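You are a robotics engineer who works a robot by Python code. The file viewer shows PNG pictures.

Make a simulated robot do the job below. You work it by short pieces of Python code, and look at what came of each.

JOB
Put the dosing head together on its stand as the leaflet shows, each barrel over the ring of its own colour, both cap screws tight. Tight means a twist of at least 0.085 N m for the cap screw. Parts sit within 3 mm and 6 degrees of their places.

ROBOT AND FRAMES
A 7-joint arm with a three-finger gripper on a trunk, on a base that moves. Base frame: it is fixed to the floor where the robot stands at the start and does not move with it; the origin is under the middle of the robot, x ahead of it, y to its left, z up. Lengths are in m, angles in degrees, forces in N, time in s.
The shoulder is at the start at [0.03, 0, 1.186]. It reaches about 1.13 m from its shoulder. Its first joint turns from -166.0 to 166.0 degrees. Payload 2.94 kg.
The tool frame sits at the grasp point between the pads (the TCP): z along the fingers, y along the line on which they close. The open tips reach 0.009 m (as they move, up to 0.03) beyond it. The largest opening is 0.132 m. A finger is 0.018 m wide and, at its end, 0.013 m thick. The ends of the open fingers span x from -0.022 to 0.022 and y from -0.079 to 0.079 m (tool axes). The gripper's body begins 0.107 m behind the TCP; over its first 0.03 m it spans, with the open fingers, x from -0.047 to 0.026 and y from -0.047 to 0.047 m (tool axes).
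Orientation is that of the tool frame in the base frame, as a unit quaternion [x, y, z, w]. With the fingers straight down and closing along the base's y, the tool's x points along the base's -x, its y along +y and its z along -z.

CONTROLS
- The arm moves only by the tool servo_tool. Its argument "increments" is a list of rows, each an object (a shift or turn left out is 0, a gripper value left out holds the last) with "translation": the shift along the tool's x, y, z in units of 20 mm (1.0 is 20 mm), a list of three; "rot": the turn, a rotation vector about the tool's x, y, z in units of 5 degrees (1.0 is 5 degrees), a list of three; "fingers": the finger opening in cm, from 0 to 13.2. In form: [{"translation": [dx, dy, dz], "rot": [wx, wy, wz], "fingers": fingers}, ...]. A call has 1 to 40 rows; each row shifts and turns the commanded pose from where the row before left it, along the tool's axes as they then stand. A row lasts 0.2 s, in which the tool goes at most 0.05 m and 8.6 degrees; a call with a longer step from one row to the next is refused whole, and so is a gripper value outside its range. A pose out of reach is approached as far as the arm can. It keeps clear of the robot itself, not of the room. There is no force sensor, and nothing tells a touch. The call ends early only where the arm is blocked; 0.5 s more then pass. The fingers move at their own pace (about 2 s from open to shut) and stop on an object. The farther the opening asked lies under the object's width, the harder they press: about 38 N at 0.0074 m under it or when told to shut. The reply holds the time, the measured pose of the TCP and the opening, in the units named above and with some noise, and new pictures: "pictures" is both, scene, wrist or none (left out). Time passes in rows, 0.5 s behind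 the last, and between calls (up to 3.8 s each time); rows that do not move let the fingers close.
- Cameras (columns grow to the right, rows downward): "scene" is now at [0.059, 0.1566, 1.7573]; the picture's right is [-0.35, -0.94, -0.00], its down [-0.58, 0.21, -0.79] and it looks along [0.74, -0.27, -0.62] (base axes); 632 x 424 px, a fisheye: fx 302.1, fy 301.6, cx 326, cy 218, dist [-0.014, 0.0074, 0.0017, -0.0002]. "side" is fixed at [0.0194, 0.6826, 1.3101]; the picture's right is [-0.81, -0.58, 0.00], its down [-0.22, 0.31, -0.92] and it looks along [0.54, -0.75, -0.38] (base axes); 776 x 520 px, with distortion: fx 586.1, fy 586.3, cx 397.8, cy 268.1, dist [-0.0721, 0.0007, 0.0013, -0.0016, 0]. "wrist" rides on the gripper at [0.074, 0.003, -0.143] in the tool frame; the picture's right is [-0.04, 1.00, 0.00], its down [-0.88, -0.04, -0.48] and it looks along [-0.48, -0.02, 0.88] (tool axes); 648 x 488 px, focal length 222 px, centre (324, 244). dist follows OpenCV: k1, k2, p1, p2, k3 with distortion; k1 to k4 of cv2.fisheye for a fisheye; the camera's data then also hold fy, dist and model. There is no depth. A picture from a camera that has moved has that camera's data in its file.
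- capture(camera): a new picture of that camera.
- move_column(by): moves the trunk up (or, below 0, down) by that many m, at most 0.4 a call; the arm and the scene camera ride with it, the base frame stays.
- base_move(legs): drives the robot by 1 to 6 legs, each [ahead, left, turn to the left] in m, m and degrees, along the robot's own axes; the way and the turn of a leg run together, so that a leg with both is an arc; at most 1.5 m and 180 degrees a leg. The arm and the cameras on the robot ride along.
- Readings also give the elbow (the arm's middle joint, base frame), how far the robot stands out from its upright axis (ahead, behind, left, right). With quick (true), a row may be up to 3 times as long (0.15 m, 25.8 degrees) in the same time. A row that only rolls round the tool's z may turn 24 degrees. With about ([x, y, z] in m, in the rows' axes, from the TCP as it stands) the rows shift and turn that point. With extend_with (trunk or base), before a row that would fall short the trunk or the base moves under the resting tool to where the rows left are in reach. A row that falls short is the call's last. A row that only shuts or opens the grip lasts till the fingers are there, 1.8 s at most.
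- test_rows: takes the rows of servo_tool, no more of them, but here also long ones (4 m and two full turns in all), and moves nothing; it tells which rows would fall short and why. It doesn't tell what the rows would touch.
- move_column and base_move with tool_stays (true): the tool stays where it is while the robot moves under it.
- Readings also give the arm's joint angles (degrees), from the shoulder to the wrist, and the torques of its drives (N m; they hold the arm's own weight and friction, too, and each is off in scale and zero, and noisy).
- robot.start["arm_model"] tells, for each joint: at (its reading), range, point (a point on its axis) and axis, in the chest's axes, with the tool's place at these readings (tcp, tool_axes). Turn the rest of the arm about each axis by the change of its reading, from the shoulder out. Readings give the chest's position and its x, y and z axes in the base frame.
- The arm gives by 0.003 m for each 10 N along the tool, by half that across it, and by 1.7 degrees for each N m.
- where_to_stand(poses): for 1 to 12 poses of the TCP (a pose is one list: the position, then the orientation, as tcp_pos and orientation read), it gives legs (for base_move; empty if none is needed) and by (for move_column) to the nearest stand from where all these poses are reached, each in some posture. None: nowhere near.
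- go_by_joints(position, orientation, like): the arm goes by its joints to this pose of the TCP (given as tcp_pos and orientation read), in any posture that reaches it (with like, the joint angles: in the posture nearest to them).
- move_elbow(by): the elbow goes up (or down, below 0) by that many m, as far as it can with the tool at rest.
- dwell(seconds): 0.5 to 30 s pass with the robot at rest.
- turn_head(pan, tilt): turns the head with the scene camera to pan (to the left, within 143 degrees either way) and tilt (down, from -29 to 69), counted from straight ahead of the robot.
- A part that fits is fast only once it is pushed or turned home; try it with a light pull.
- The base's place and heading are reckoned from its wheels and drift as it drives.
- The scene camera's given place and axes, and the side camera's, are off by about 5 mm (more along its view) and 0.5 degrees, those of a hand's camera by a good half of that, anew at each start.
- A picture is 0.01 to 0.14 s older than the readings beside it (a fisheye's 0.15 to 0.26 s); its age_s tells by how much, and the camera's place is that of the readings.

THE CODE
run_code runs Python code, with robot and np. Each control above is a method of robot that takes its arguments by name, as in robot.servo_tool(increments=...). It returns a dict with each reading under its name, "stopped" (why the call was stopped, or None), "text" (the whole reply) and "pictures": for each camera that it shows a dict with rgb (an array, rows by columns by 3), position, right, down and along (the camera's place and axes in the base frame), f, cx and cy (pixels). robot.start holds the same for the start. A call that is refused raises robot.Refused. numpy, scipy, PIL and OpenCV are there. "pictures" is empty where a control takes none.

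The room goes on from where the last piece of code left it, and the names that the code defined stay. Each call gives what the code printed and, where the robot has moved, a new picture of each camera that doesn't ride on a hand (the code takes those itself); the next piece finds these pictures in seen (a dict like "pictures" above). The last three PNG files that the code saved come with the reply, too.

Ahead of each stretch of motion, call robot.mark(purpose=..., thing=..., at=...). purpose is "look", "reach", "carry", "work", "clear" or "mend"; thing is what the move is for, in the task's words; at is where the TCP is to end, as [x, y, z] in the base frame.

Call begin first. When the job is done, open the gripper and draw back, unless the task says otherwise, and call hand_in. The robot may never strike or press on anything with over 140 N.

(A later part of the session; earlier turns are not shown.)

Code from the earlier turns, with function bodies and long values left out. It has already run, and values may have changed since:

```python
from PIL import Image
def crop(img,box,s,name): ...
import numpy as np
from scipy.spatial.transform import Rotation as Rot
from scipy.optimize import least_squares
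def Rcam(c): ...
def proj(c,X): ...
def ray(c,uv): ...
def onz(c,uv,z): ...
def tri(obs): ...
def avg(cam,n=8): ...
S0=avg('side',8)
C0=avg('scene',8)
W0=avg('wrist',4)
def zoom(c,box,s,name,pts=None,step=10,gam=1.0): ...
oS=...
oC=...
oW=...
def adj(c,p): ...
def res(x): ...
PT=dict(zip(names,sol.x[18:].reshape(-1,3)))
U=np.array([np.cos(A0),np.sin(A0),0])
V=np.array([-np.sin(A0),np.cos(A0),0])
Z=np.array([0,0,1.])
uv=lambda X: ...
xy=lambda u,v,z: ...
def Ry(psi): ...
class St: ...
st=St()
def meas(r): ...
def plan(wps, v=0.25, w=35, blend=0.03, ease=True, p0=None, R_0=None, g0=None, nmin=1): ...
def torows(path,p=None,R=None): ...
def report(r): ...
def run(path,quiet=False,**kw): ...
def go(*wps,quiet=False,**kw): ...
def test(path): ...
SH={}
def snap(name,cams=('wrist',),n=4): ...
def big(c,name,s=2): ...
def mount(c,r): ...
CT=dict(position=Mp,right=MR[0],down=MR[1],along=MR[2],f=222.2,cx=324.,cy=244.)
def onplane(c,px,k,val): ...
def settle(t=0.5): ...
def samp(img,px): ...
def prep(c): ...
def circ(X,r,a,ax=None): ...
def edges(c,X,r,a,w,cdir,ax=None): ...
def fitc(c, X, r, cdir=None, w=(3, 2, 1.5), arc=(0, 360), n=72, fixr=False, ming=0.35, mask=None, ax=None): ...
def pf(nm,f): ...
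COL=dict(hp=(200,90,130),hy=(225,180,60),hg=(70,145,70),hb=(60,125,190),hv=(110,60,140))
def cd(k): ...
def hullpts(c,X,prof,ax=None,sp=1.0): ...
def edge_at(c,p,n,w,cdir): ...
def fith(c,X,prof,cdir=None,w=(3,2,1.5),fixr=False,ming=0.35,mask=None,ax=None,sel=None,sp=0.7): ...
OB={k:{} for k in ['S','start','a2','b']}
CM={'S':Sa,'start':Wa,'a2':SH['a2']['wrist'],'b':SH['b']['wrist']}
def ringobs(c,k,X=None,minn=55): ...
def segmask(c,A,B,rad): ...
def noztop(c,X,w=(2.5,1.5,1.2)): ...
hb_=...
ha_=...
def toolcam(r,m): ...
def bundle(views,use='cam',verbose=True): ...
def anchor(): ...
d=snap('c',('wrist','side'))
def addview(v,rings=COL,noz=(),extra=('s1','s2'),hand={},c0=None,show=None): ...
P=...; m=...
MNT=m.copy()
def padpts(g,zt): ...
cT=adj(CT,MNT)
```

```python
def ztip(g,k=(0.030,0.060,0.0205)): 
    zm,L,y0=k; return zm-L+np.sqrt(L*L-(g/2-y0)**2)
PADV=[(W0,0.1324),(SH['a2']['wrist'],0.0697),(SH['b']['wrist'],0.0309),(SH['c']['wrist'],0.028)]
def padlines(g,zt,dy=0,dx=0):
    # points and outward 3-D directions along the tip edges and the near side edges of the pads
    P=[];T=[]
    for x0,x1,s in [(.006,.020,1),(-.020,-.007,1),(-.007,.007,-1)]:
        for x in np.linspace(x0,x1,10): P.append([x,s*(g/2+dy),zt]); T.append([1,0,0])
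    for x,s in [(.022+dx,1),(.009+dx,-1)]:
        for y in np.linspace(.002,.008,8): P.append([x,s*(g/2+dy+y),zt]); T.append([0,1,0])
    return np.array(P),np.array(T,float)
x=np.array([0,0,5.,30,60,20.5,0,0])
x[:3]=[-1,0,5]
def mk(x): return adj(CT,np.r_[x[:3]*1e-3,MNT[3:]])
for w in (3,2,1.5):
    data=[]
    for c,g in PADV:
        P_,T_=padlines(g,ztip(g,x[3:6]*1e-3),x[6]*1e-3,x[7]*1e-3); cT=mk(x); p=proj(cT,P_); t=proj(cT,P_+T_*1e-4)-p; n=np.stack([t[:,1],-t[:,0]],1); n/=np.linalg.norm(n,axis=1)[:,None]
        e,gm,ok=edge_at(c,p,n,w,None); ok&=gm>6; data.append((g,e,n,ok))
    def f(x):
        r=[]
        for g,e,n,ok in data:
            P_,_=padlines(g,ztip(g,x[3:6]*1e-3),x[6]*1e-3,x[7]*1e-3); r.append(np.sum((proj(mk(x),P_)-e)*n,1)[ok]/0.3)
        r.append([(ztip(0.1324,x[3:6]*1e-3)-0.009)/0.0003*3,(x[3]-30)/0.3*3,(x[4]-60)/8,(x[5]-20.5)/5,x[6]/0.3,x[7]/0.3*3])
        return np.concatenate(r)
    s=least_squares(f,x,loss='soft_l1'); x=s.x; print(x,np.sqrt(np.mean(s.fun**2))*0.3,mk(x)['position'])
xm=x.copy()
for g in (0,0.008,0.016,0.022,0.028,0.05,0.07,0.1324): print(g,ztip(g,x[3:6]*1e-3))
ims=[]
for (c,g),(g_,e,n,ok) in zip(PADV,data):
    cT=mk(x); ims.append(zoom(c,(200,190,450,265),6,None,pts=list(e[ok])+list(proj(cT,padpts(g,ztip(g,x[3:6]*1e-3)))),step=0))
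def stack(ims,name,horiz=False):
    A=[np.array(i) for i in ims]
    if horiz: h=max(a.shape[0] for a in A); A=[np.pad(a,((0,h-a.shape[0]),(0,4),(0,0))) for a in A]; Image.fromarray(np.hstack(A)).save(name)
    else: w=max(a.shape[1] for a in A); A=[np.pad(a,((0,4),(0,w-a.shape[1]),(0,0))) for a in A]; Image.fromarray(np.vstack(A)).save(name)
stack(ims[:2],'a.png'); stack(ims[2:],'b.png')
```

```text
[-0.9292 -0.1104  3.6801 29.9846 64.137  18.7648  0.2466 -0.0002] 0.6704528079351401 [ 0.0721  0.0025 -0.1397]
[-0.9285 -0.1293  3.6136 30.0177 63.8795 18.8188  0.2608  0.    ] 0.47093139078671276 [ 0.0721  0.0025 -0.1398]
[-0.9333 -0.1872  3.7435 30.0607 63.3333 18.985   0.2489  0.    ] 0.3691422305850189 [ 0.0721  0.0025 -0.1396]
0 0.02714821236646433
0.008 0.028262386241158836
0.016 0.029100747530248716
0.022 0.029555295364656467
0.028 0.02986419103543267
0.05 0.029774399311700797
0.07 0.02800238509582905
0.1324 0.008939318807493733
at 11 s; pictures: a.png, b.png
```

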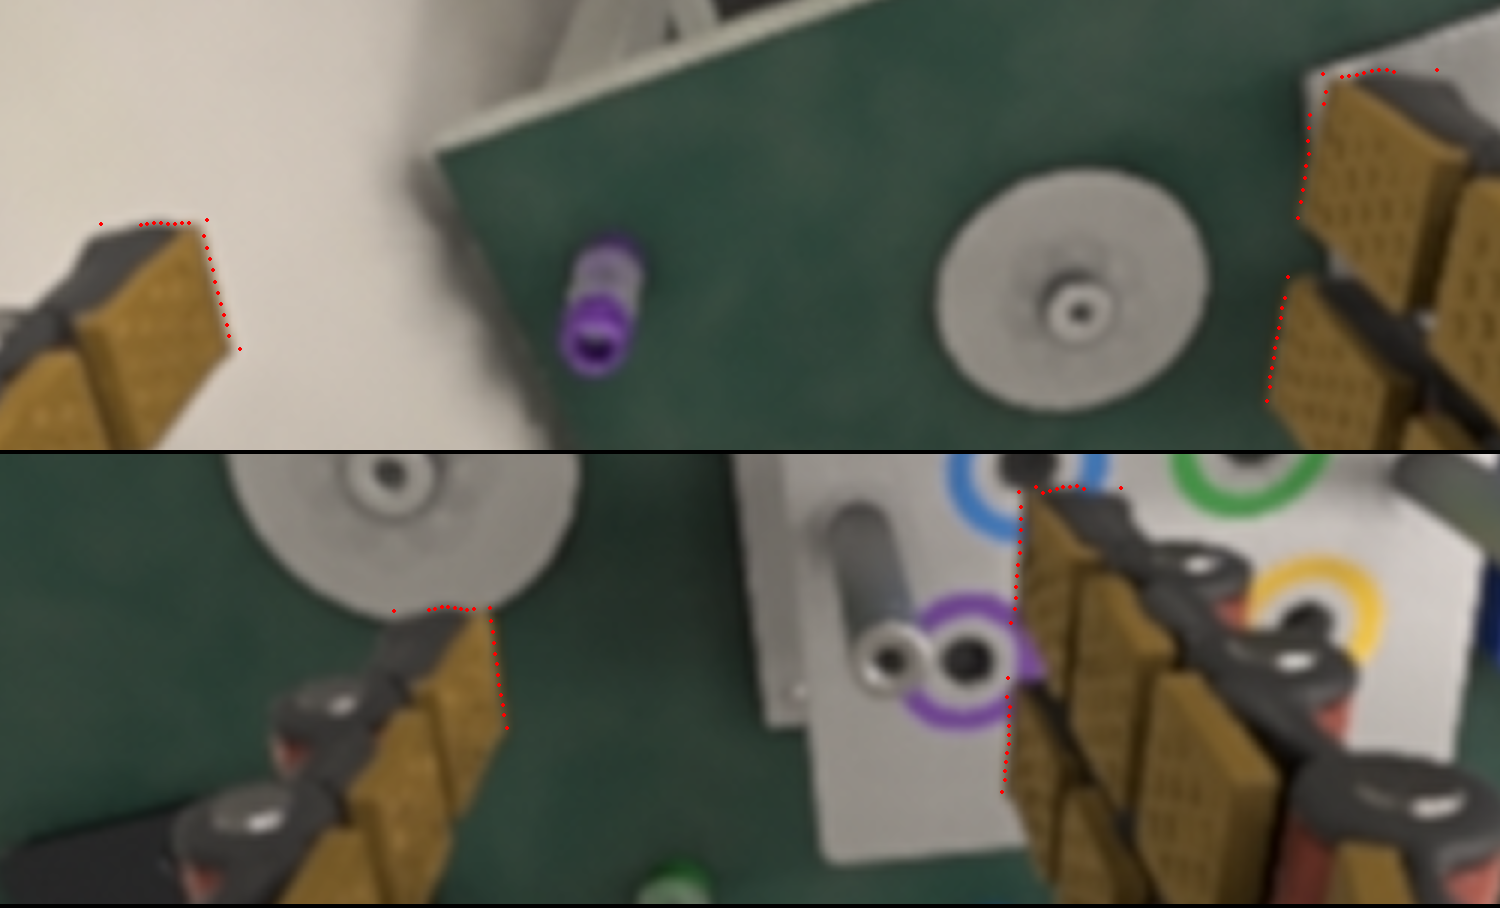

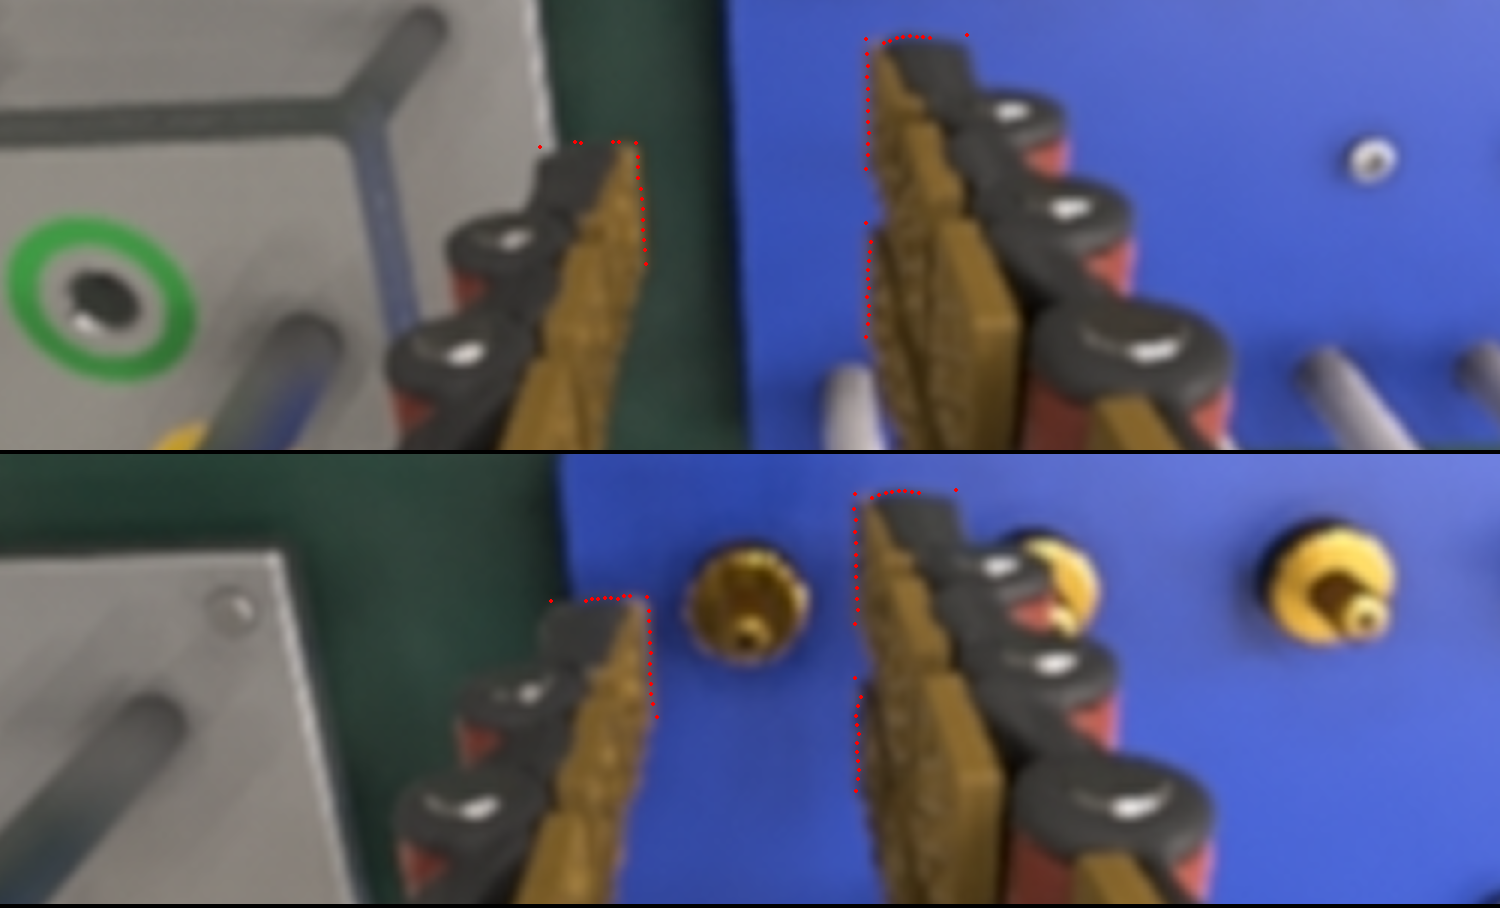

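```python
MP0=xm[:3]*1e-3; MPS=np.array([.0003,.0003,.0008])
def bundle(views,verbose=True,ret=False):
    names=sorted(n for n in PT if sum(n in OB[v] for v in views)>=2); ix={n:i for i,n in enumerate(names)}; nv=len(views)
    pre={v:([ix[k] for k in OB[v] if k in ix],np.array([OB[v][k][0] for k in OB[v] if k in ix]),np.array([OB[v][k][1] for k in OB[v] if k in ix])[:,None]) for v in views}
    def cams(x):
        out={}
        for i,v in enumerate(views):
            p=x[6+6*i:12+6*i]
            if v in ('S','C'): out[v]=adj(CM[v],p)
            else: out[v]=toolcam2(*pert(*meas(SH[v]['r']),p),x[:6])
        return out
    def res(x):
        X=x[6+6*nv:].reshape(-1,3); cs=cams(x); r=[(x[:3]-MP0)/MPS,x[3:6]/.005]
        for i,v in enumerate(views):
            ii,px,sg=pre[v]
            if len(ii): r.append(((proj(cs[v],X[ii])-px)/sg).ravel())
            r.append(x[6+6*i:12+6*i]/(np.array([.004,.004,.006,.007,.007,.007]) if v in ('S','C') else np.array([.0006]*3+[.0015]*3)))
        for grp in [list(COL),['Nc%d'%i for i in range(1,6)],['P%d'%i for i in range(1,6)],['s1','s2'],['postL','postR'],['Bb','Bg','Bv','By']]:
            z=np.array([X[ix[k],2] for k in grp if k in ix]); r.append((z-z.mean())/0.00005)
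        H=X[[ix[k] for k in ['hp','hy','hg','hb','hv']]]; q=H[:,0]+1j*H[:,1]; q=(q-q.mean())*np.exp(-2j*np.pi*np.arange(5)/5); r.append([(abs(q.mean())-0.04)/0.00005]); q=(q-q.mean())/0.00003; r+=[q.real,q.imag]
        return np.concatenate(r)
    s=least_squares(res,np.r_[MNT,np.zeros(6*nv),np.array([PT[n] for n in names]).ravel()],loss='soft_l1',x_scale=0.001)
    P=dict(zip(names,s.x[6+6*nv:].reshape(-1,3))); cs=cams(s.x)
    if verbose:
        print('cost',s.cost,len(s.fun),'mount',s.x[:3]*1000,np.degrees(s.x[3:6]),adj(CT,s.x[:6])['position'])
        for i,v in enumerate(views): print(' ',v,np.round(s.x[6+6*i:9+6*i]*1000,2),np.round(np.degrees(s.x[9+6*i:12+6*i]),3))
    return P,cs,s.x[:6]
UV=np.array([U,V,Z])
def pert(p,R,x): return p+x[:3]@UV, Rot.from_rotvec(x[3:6]@UV).as_matrix()@R
def toolcam2(p,R,m=None):
    c=adj(CT,MNT if m is None else m); o=dict(c); o['position']=p+R@c['position']
    for k in('right','down','along'): o[k]=R@c[k]
    o['tp'],o['tR']=p,R
    return o
def toolcam(r,m=None): return toolcam2(*meas(r),m)
P,CS,MNT=bundle(['S','C','start','a2','b','c']); PT.update(P)
for n in sorted(P): print(n,np.round(uv(P[n])*1000,2),end='; ')
c=CS['c']; print('\nnozzle in tool',(PT['Nc1']-c['tp'])@c['tR']*1000)
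Sa=CS['S']; Sx=dict(Sa); Sx['rgb']=SH['c']['side']['rgb']
g=0.028; pts=[c['tp']+c['tR']@np.array([x,y,ztip(g)]) for x in(-.022,-.004,.004,.022) for y in (g/2,g/2+.013)]
pts+=list(circ(PT['Nc1'],0.009,np.radians(np.arange(0,360,20))))+list(circ(PT['Nc1']-Z*0.008,0.009,np.radians(np.arange(0,360,20))))
zoom(Sx,(380,350,440,400),18,'a.png',pts=proj(Sx,pts))
```

```text
cost 62.621327943307435 416 mount [-0.9168 -0.2052  3.6349] [-0.0222 -0.0447 -0.1923] [ 0.0722  0.0025 -0.1397]
  S [ 0.41 -2.38 -1.31] [ 0.074  0.207 -0.043]
  C [ 0.11  2.42 11.65] [-0.4    0.126  0.31 ]
  start [0.26 0.33 0.34] [ 0.062 -0.038  0.008]
  a2 [-0.16 -0.07  0.16] [-0.094  0.014 -0.08 ]
  b [ 0.15 -0.91 -0.24] [ 0.02  -0.002 -0.014]
  c [-0.25  0.36 -0.22] [-0.028  0.004  0.138]
Bb [ 684.43 -236.79  868.58]; Bg [ 650.14 -348.42  868.58]; Bv [ 411.99 -576.01  868.58]; By [803.19  -3.39 868.59]; N1 [427.99 -50.64 841.75]; N2 [427.92  -6.21 841.53]; N3 [427.98  37.52 841.73]; Nc1 [428.79 -50.97 829.48]; Nc2 [428.62  -6.76 829.48]; Nc3 [428.33  37.19 829.48]; Nc4 [428.19  81.21 829.47]; Nc5 [428.06 125.18 829.48]; P1 [557.87 -50.66 890.14]; P2 [558.02  -6.23 890.14]; P3 [557.74  37.61 890.14]; P4 [557.78  81.34 890.15]; P5 [557.69 125.58 890.15]; b1 [ 582.93 -126.24  810.16]; b3 [ 424.98 -309.19  806.83]; b4 [ 424.13 -127.37  807.97]; d1 [ 565.   -143.42  923.45]; d2 [ 567.77 -293.04  922.03]; d3 [ 443.88 -295.7   921.88]; d4 [ 442.58 -143.3   923.49]; disc [ 484.22 -408.99  820.38]; dtop [ 485.13 -409.22  803.97]; hb [ 472.31 -241.66  923.1 ]; hg [ 472.18 -194.61  923.11]; hp [ 544.63 -217.94  923.11]; hv [ 517.08 -256.08  923.11]; hy [ 516.88 -179.96  923.11]; knob [668.09 -74.52 816.15]; lf1 [745.07 -47.16 801.46]; lf2 [ 745.97 -470.77  803.93]; lf3 [ 892.99 -463.15 1064.7 ]; lf4 [ 895.52  -49.82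 1063.25]; plate [ 651.86 -508.63  825.62]; postL [ 482.16 -157.67  994.5 ]; postR [ 482.51 -278.15  994.5 ]; s1 [493.38  81.41 827.03]; s2 [493.37 125.37 827.02]; sp [493.67  -6.46 880.71]; t1 [580.41 153.31 823.17]; t3 [403.96 -78.46 820.14]; t4 [403.34 151.64 821.47]; tc [ 348.02 -623.05  795.16]; 
nozzle in tool [-1.1408 -1.0867 50.6924]
at 11 s; pictures: a.png
```

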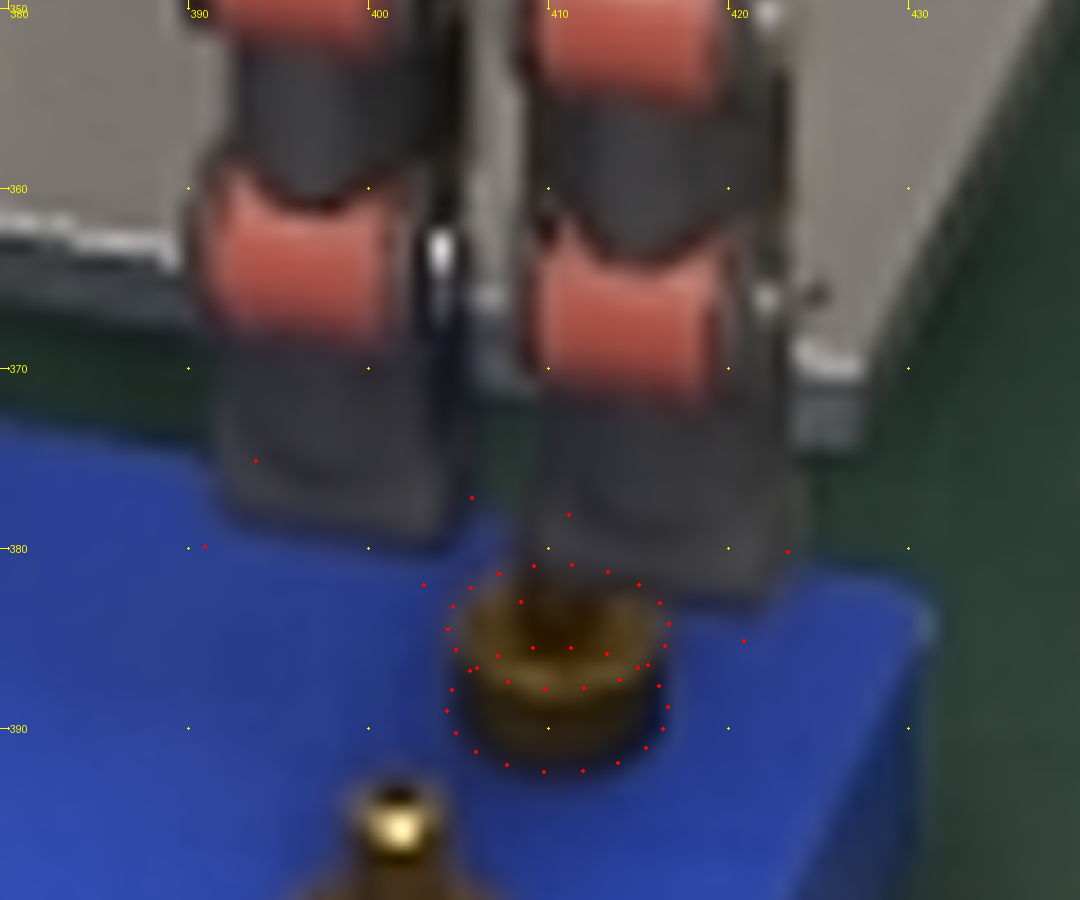

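```python
def anchor_c(c): st.p,st.R=c['tp'].copy(),c['tR'].copy(); st.off=st.p-meas(st.last)[0]
anchor_c(CS['c'])
def tcp_for(X,R,inhand): return X-R@np.array(inhand)
tg=tcp_for(PT['Nc1'],Ry(0),(0,0.0005,0.0221))
go((tg+Z*0.012,Ry(0),2.6),(tg,Ry(0),2.5),v=0.05)
settle()
d=snap('d',('wrist','side'))
addview('d',noz=(3,4,5),show=None)
def localize(v,verbose=True,sp=0.0006,sr=0.0015):
    p,R=meas(SH[v]['r']); ks=[k for k in OB[v] if k in PT]
    X=np.array([PT[k] for k in ks]); px=np.array([OB[v][k][0] for k in ks]); sg=np.array([OB[v][k][1] for k in ks])[:,None]
    def f(x):
        r=[x/np.array([sp]*3+[sr]*3)]
        if ks: r.append(((proj(toolcam2(*pert(p,R,x)),X)-px)/sg).ravel())
        return np.concatenate(r)
    s=least_squares(f,np.zeros(6),loss='soft_l1',x_scale=1e-3); c=toolcam2(*pert(p,R,s.x)); c['rgb']=SH[v]['wrist']['rgb']; CS[v]=c
    if verbose: print('loc',v,np.round(uv(c['tp'])*1000,2),'corr',np.round(s.x[:3]*1000,2),np.round(np.degrees(s.x[3:]),2),'sd',np.round(np.sqrt(np.diag(np.linalg.inv(s.jac.T@s.jac)))[:3]*1000,2),'tilt',np.round(np.degrees(uv(c['tR'][:,2])[:2]),2),'res',np.round(np.sqrt(np.mean(s.fun[6:]**2)),2) if ks else None)
    return c
c=localize('d'); print((PT['Nc1']-c['tp'])@c['tR']*1000)
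A=np.radians(np.arange(0,360,15))
zoom(c,(280,190,380,270),13,'a.png',pts=proj(c,np.r_[circ(PT['Nc1'],0.009,A),circ(PT['Nc1']+Z*0.012,0.0035,A)]))
zoom(d['side'],(380,350,440,410),15,'b.png')
```

```text
t=12.0 uvz [426.9 -53.4 852.3] err [-1.9 -2.   0.7] rot [ 0.34 -0.05 -0.14] gap 0.0256 q [-11.0, 10.3, 42.7, 111.1, 1.3, 15.8, -7.6] tq [0.34, -21.22, -18.06, -4.77, -0.07, -0.25, 0.08] 
t=12.5 uvz [427.  -53.4 852.7] err [-1.8 -1.9  1.1] rot [ 0.34 -0.05 -0.14] gap 0.0256 q [-11.0, 10.2, 42.6, 111.1, 1.2, 15.8, -7.6] tq [-0.07, -20.46, -18.08, -5.04, -0.16, -0.15, 0.11] 
dNc3 [428.    36.03 829.48] r=8.83 rms=0.21 n=58 px=[437.41 222.87]
dNc4 [428.1   80.45 829.47] r=8.91 rms=0.20 n=54 px=[493.99 220.65]
dNc5 [427.91 124.79 829.48] r=8.86 rms=0.23 n=53 px=[551.12 218.08]
ds1 [493.51  80.65 827.03] r=5.14 rms=0.19 n=71 px=[470.14 284.16]
ds2 [493.6  125.07 827.02] r=5.20 rms=0.21 n=67 px=[517.99 282.49]
loc d [427.5  -51.9  852.23] corr [ 0.48  1.47 -0.47] [-0.14  0.01 -0.03] sd [0.23 0.23 0.49] tilt [0.04 0.2 ] res 0.51
[-1.2789  0.8546 22.7495]
at 13 s; pictures: scene, side, a.png, b.png
```

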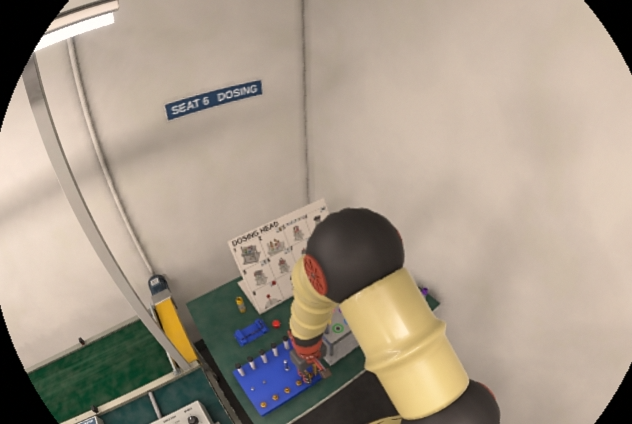

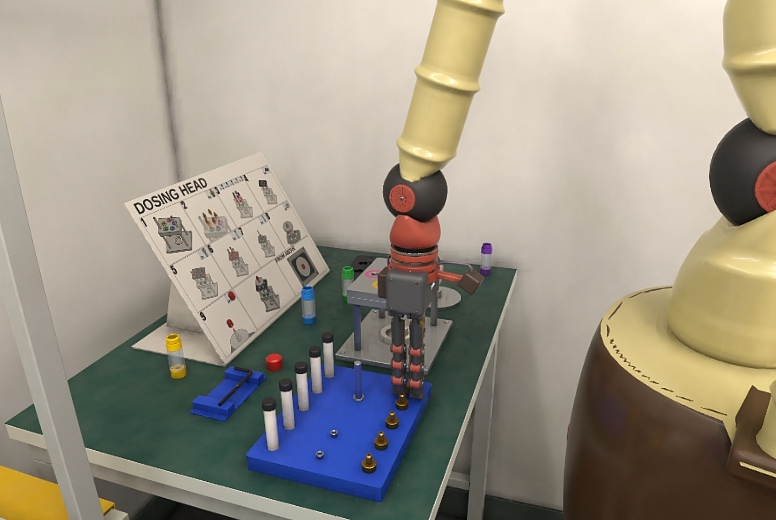

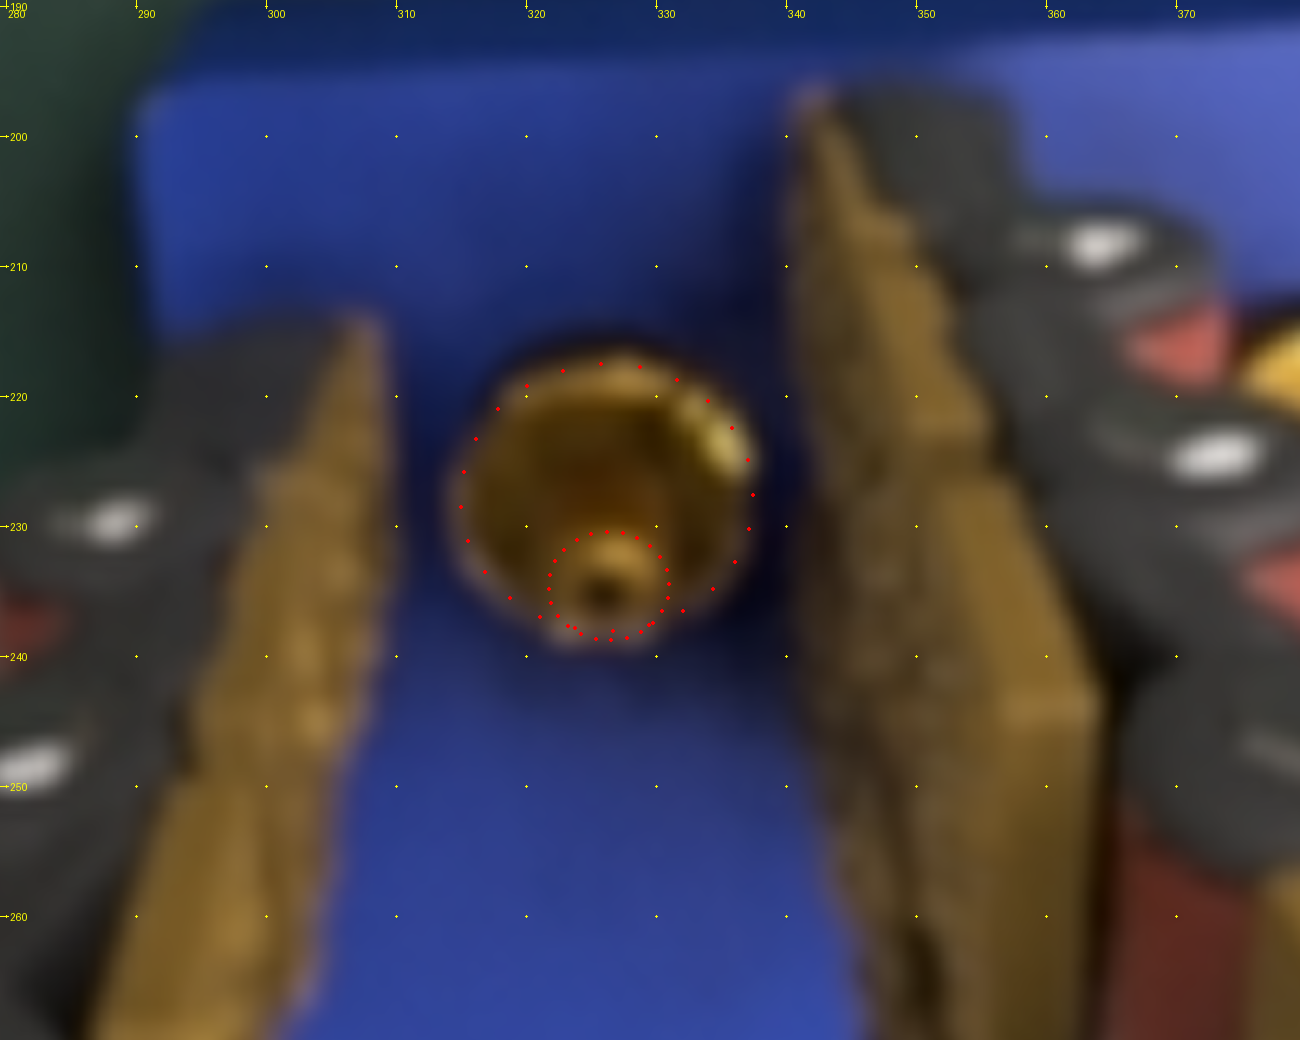

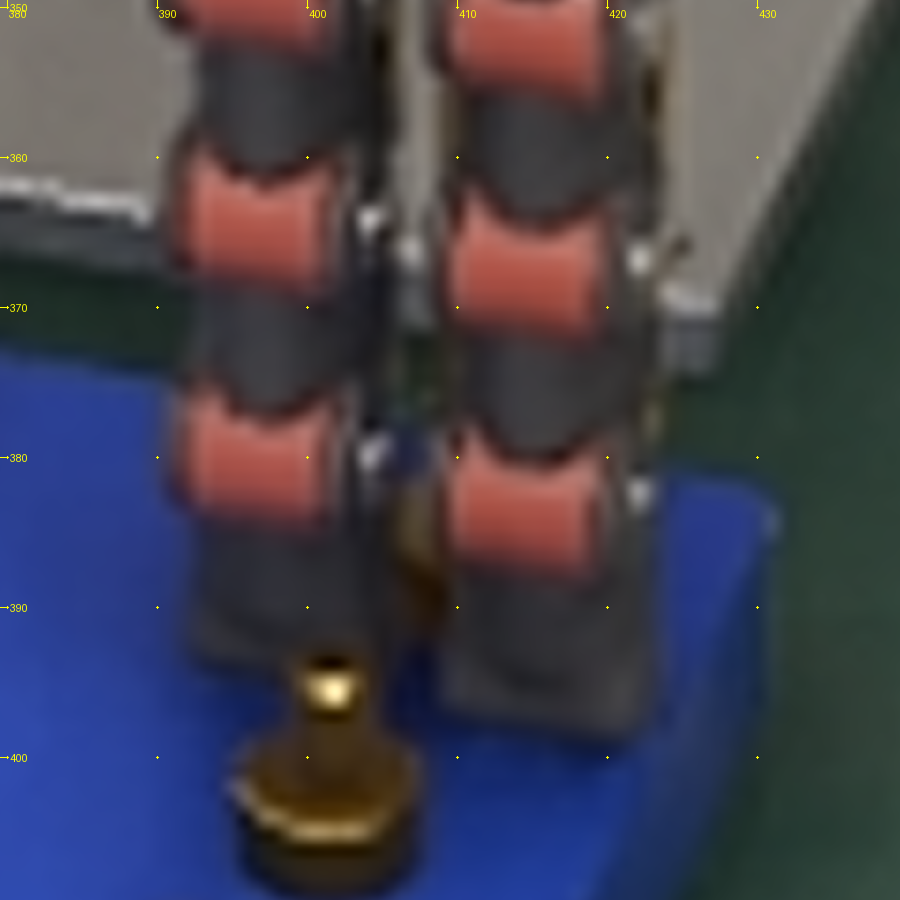

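```python
anchor_c(CS['d'])
tg=tcp_for(PT['Nc1'],st.R,(0,0.0005,0.0221))
run([(tg,st.R,2.2),(tg,st.R,0.9),(tg,st.R,0.9),(tg,st.R,0.9),(tg,st.R,0.9)])
settle()
d=snap('e',('wrist','side'))
addview('e',noz=(3,4,5),show=None)
c=localize('e'); print((PT['Nc1']-c['tp'])@c['tR']*1000)
zoom(c,(280,190,380,270),13,'a.png',pts=proj(c,np.r_[circ(PT['Nc1'],0.009,A),circ(PT['Nc1']+Z*0.012,0.0035,A)]))
```

```text
t=14.2 uvz [429.9 -51.9 851.6] err [ 1.1 -0.3  0. ] rot [0.16 0.1  0.03] gap 0.0168 q [-11.1, 10.4, 42.5, 110.9, 1.1, 16.0, -7.3] tq [-0.1, -20.62, -17.94, -5.14, -0.13, -0.18, 0.06] 
t=14.7 uvz [429.9 -52.  851.6] err [ 1.1 -0.4  0. ] rot [0.16 0.1  0.03] gap 0.0168 q [-11.1, 10.4, 42.5, 110.9, 1.1, 16.0, -7.3] tq [-0.04, -20.82, -17.99, -5.15, -0.13, -0.19, 0.07] 
eNc3 [428.66  36.64 829.48] r=8.77 rms=0.21 n=58 px=[437.54 220.92]
eNc4 [428.67  80.71 829.47] r=8.84 rms=0.27 n=57 px=[494.33 218.57]
eNc5 [428.64 125.04 829.48] r=8.79 rms=0.25 n=55 px=[551.99 216.15]
es1 [493.81  80.86 827.03] r=5.21 rms=0.23 n=70 px=[470.29 282.88]
es2 [494.02 125.29 827.02] r=5.10 rms=0.23 n=66 px=[518.61 281.29]
loc e [429.61 -51.28 851.52] corr [-0.26  0.69 -0.08] [-0.1  -0.    0.02] sd [0.21 0.2  0.41] tilt [-0.06  0.26] res 0.68
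[ 0.7947  0.2033 22.039 ]
at 15 s; pictures: scene, side, a.png
```

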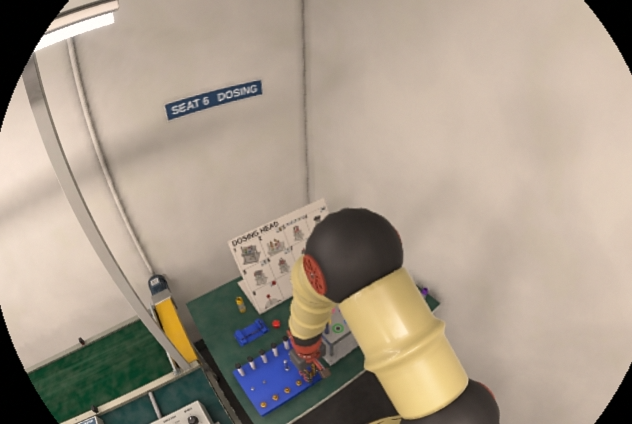

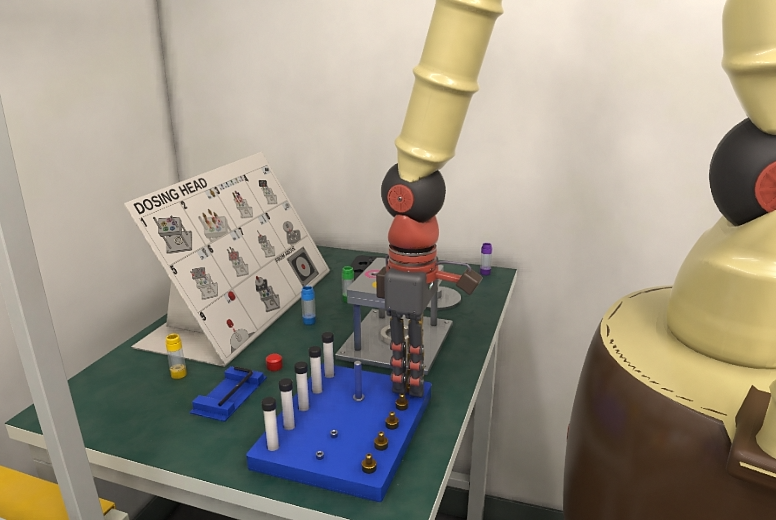

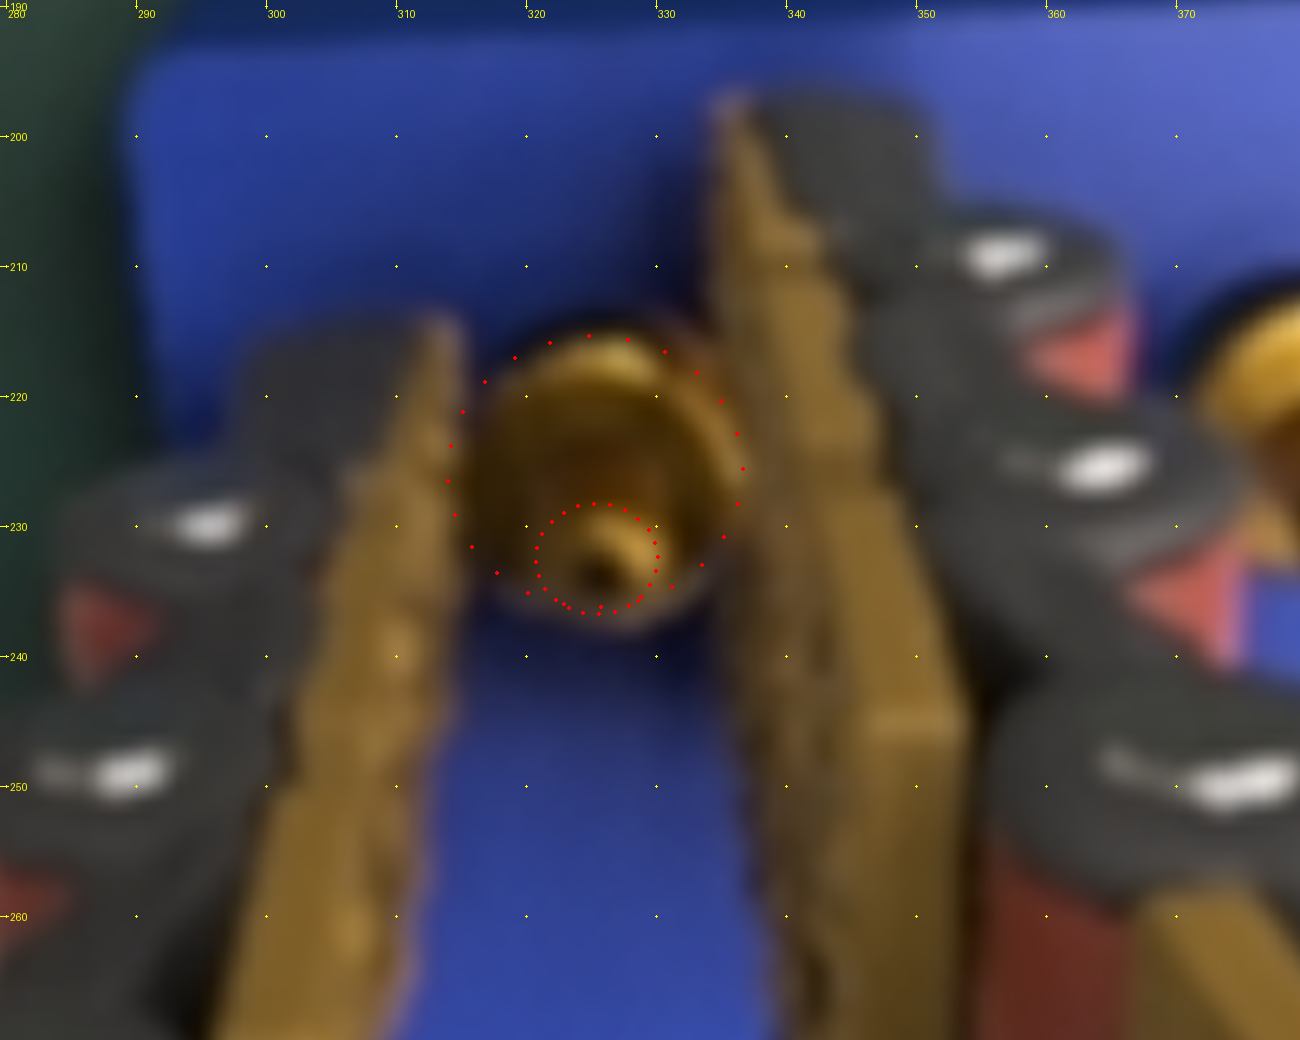

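```python
robot.mark(purpose='carry',thing='nozzle to the violet ring',at=[float(a) for a in PT['hv']+Z*0.03])
go((st.p+Z*0.065,None,None),v=0.08)
settle()
d=snap('f',('wrist','side'))
addview('f',noz=(3,4,5),show=None)
c=localize('f')
zoom(c,(280,170,380,260),12,'a.png')
zoom(d['side'],(380,320,440,400),15,'b.png')
```

```text
t=16.5 uvz [429.1 -51.5 916.4] err [ 0.3  0.  -0.2] rot [0.04 0.12 0.03] gap 0.0168 q [-11.1, 3.6, 38.3, 114.4, 0.7, 23.6, -7.0] tq [-0.26, -18.82, -18.38, -6.82, -0.1, -0.12, 0.07] 
t=17.0 uvz [429.2 -51.5 916.3] err [ 0.4  0.  -0.3] rot [0.16 0.1  0.03] gap 0.0168 q [-11.0, 3.6, 38.3, 114.4, 0.7, 23.6, -7.0] tq [-0.19, -19.13, -18.15, -6.78, -0.15, -0.26, 0.13] 
fhg [ 472.6  -195.02  923.11] r=17.22 rms=0.09 n=72 px=[144.84 300.24]
fhb [ 472.65 -242.09  923.1 ] r=17.30 rms=0.07 n=72 px=[ 86.09 302.4 ]
fhv [ 517.55 -256.62  923.11] r=17.25 rms=0.08 n=72 px=[ 97.99 341.23]
fNc3 [428.77  37.64 829.48] r=8.78 rms=0.14 n=59 px=[409.84 197.84]
fNc4 [428.63  81.69 829.47] r=8.78 rms=0.24 n=59 px=[452.47 195.85]
fNc5 [428.55 125.85 829.48] r=8.73 rms=0.24 n=59 px=[495.5  193.92]
fs1 [494.    81.83 827.03] r=5.39 rms=0.18 n=72 px=[438.84 249.24]
fs2 [494.1  126.22 827.02] r=5.27 rms=0.20 n=64 px=[476.56 247.83]
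loc f [429.03 -51.59 915.79] corr [-0.14 -0.06 -0.51] [-0.06  0.03  0.02] sd [0.07 0.12 0.07] tilt [-0.09  0.3 ] res 0.33
at 17 s; pictures: scene, side, a.png, b.png
```

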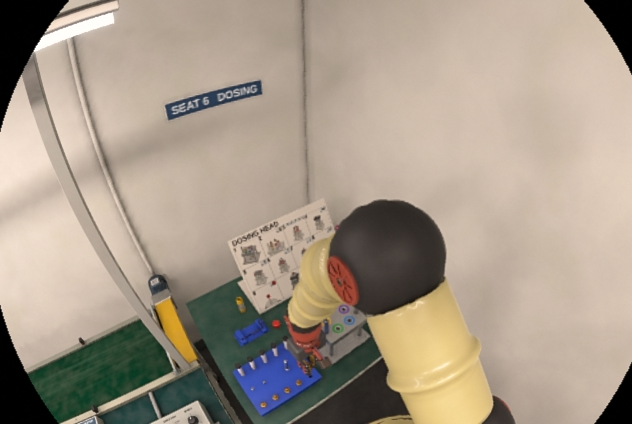

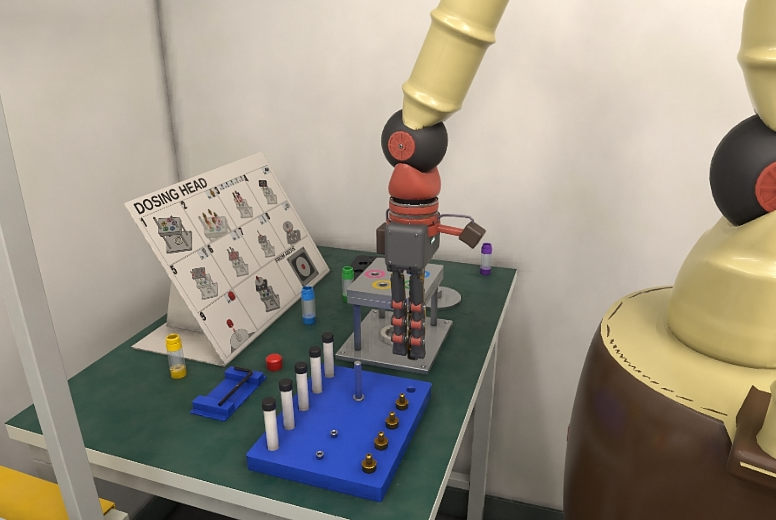

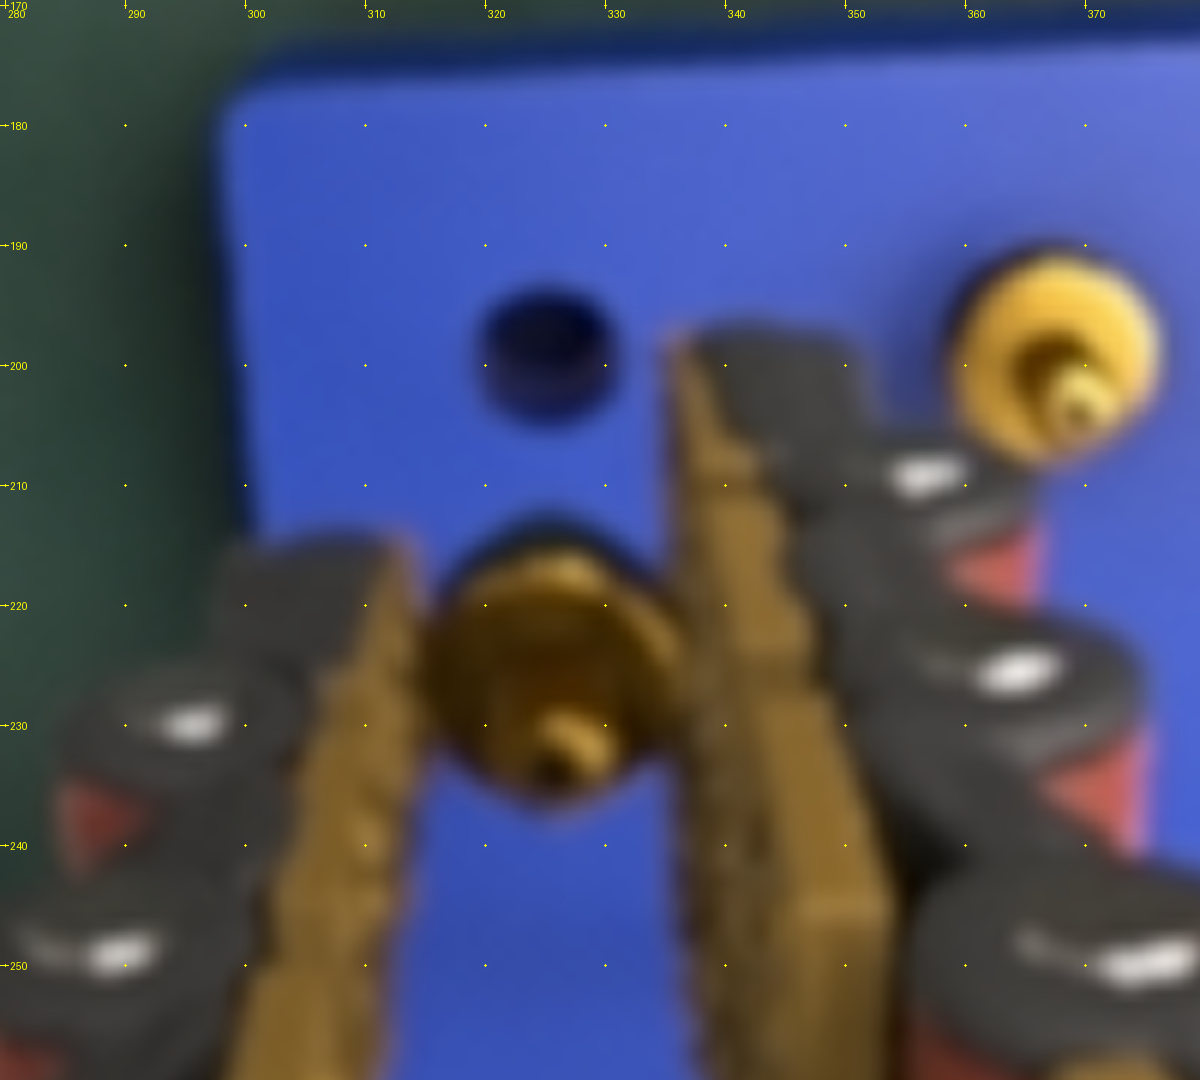

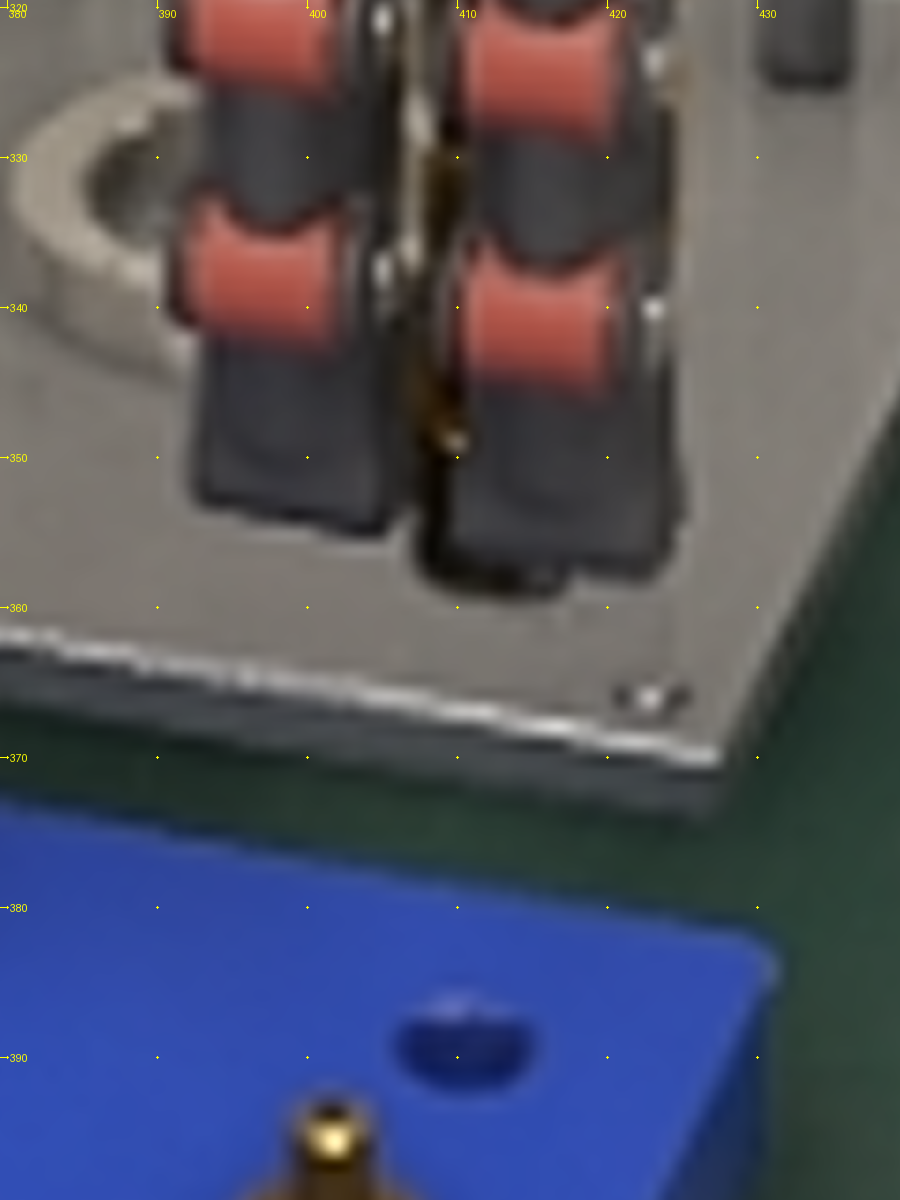

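```python
def inh(c,h): return c['tp']+c['tR']@np.array(h)
def toh(c,X): return (X-c['tp'])@c['tR']
c=CS['f']; ax=-c['tR'][:,2]
f=fith(c,inh(c,(0,0.0005,0.022)),[(0.009,-0.001),(0.009,-0.0075)],(-0.5,-0.3,1),w=(3,2,1.5),ax=ax,sel=lambda D,n:np.abs(n[:,1])>0.75); pf('held',f); print(toh(c,f['X'])*1000)
zoom(c,(300,200,350,250),20,'a.png',pts=list(f['e'])+list(proj(c,circ(f['X']+ax*0.012,0.0035,A)))+list(proj(c,circ(f['X']+ax*0.012,0.0012,A))))
Sx=dict(Sa); Sx['rgb']=SH['f']['side']['rgb']
zoom(Sx,(395,340,430,368),28,'b.png',pts=proj(Sx,circ(f['X']-ax*0.020,0.006,A)),gam=0.6)
h=fitc(c,PT['Nc1']-Z*0.008,0.006,(0,0,1)); pf('trayhole',h)
for v in ['b','f','c']:
    cc=dict(CS[v]); cc['rgb']=SH[v]['wrist']['rgb']
    for k in ['hg','hb']:
        pf(v+k,fitc(cc,PT[k],0.0062,(1,1,1)))
zoom(c,(115,280,175,320),20,'c.png',pts=list(proj(c,circ(PT['hg'],0.006,A)))+list(proj(c,circ(PT['hg'],0.0075,A))))
```

```text
held [429.22 -51.25 893.79] r=8.65 rms=0.24 n=33 px=[325.41 227.27]
[-0.2272  0.2349 21.9983]
trayhole [428.71 -50.9  821.48] r=6.31 rms=0.10 n=72 px=[325.17 199.5 ]
bhg [ 471.89 -193.88  923.11] r=5.98 rms=0.20 n=54 px=[217.08 239.65]
bhb [ 471.72 -240.72  923.1 ] r=5.86 rms=0.23 n=66 px=[175.81 241.01]
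fhg [ 471.39 -193.47  923.11] r=5.69 rms=0.22 n=59 px=[145.86 299.41]
fhb [ 471.44 -240.25  923.1 ] r=5.73 rms=0.29 n=65 px=[ 87.22 301.52]
chg [ 471.17 -193.3   923.11] r=5.63 rms=0.27 n=55 px=[104.11 336.99]
chb [ 471.26 -239.86  923.1 ] r=5.51 rms=0.28 n=57 px=[ 33.48 338.63]
at 17 s; pictures: a.png, b.png, c.png
```

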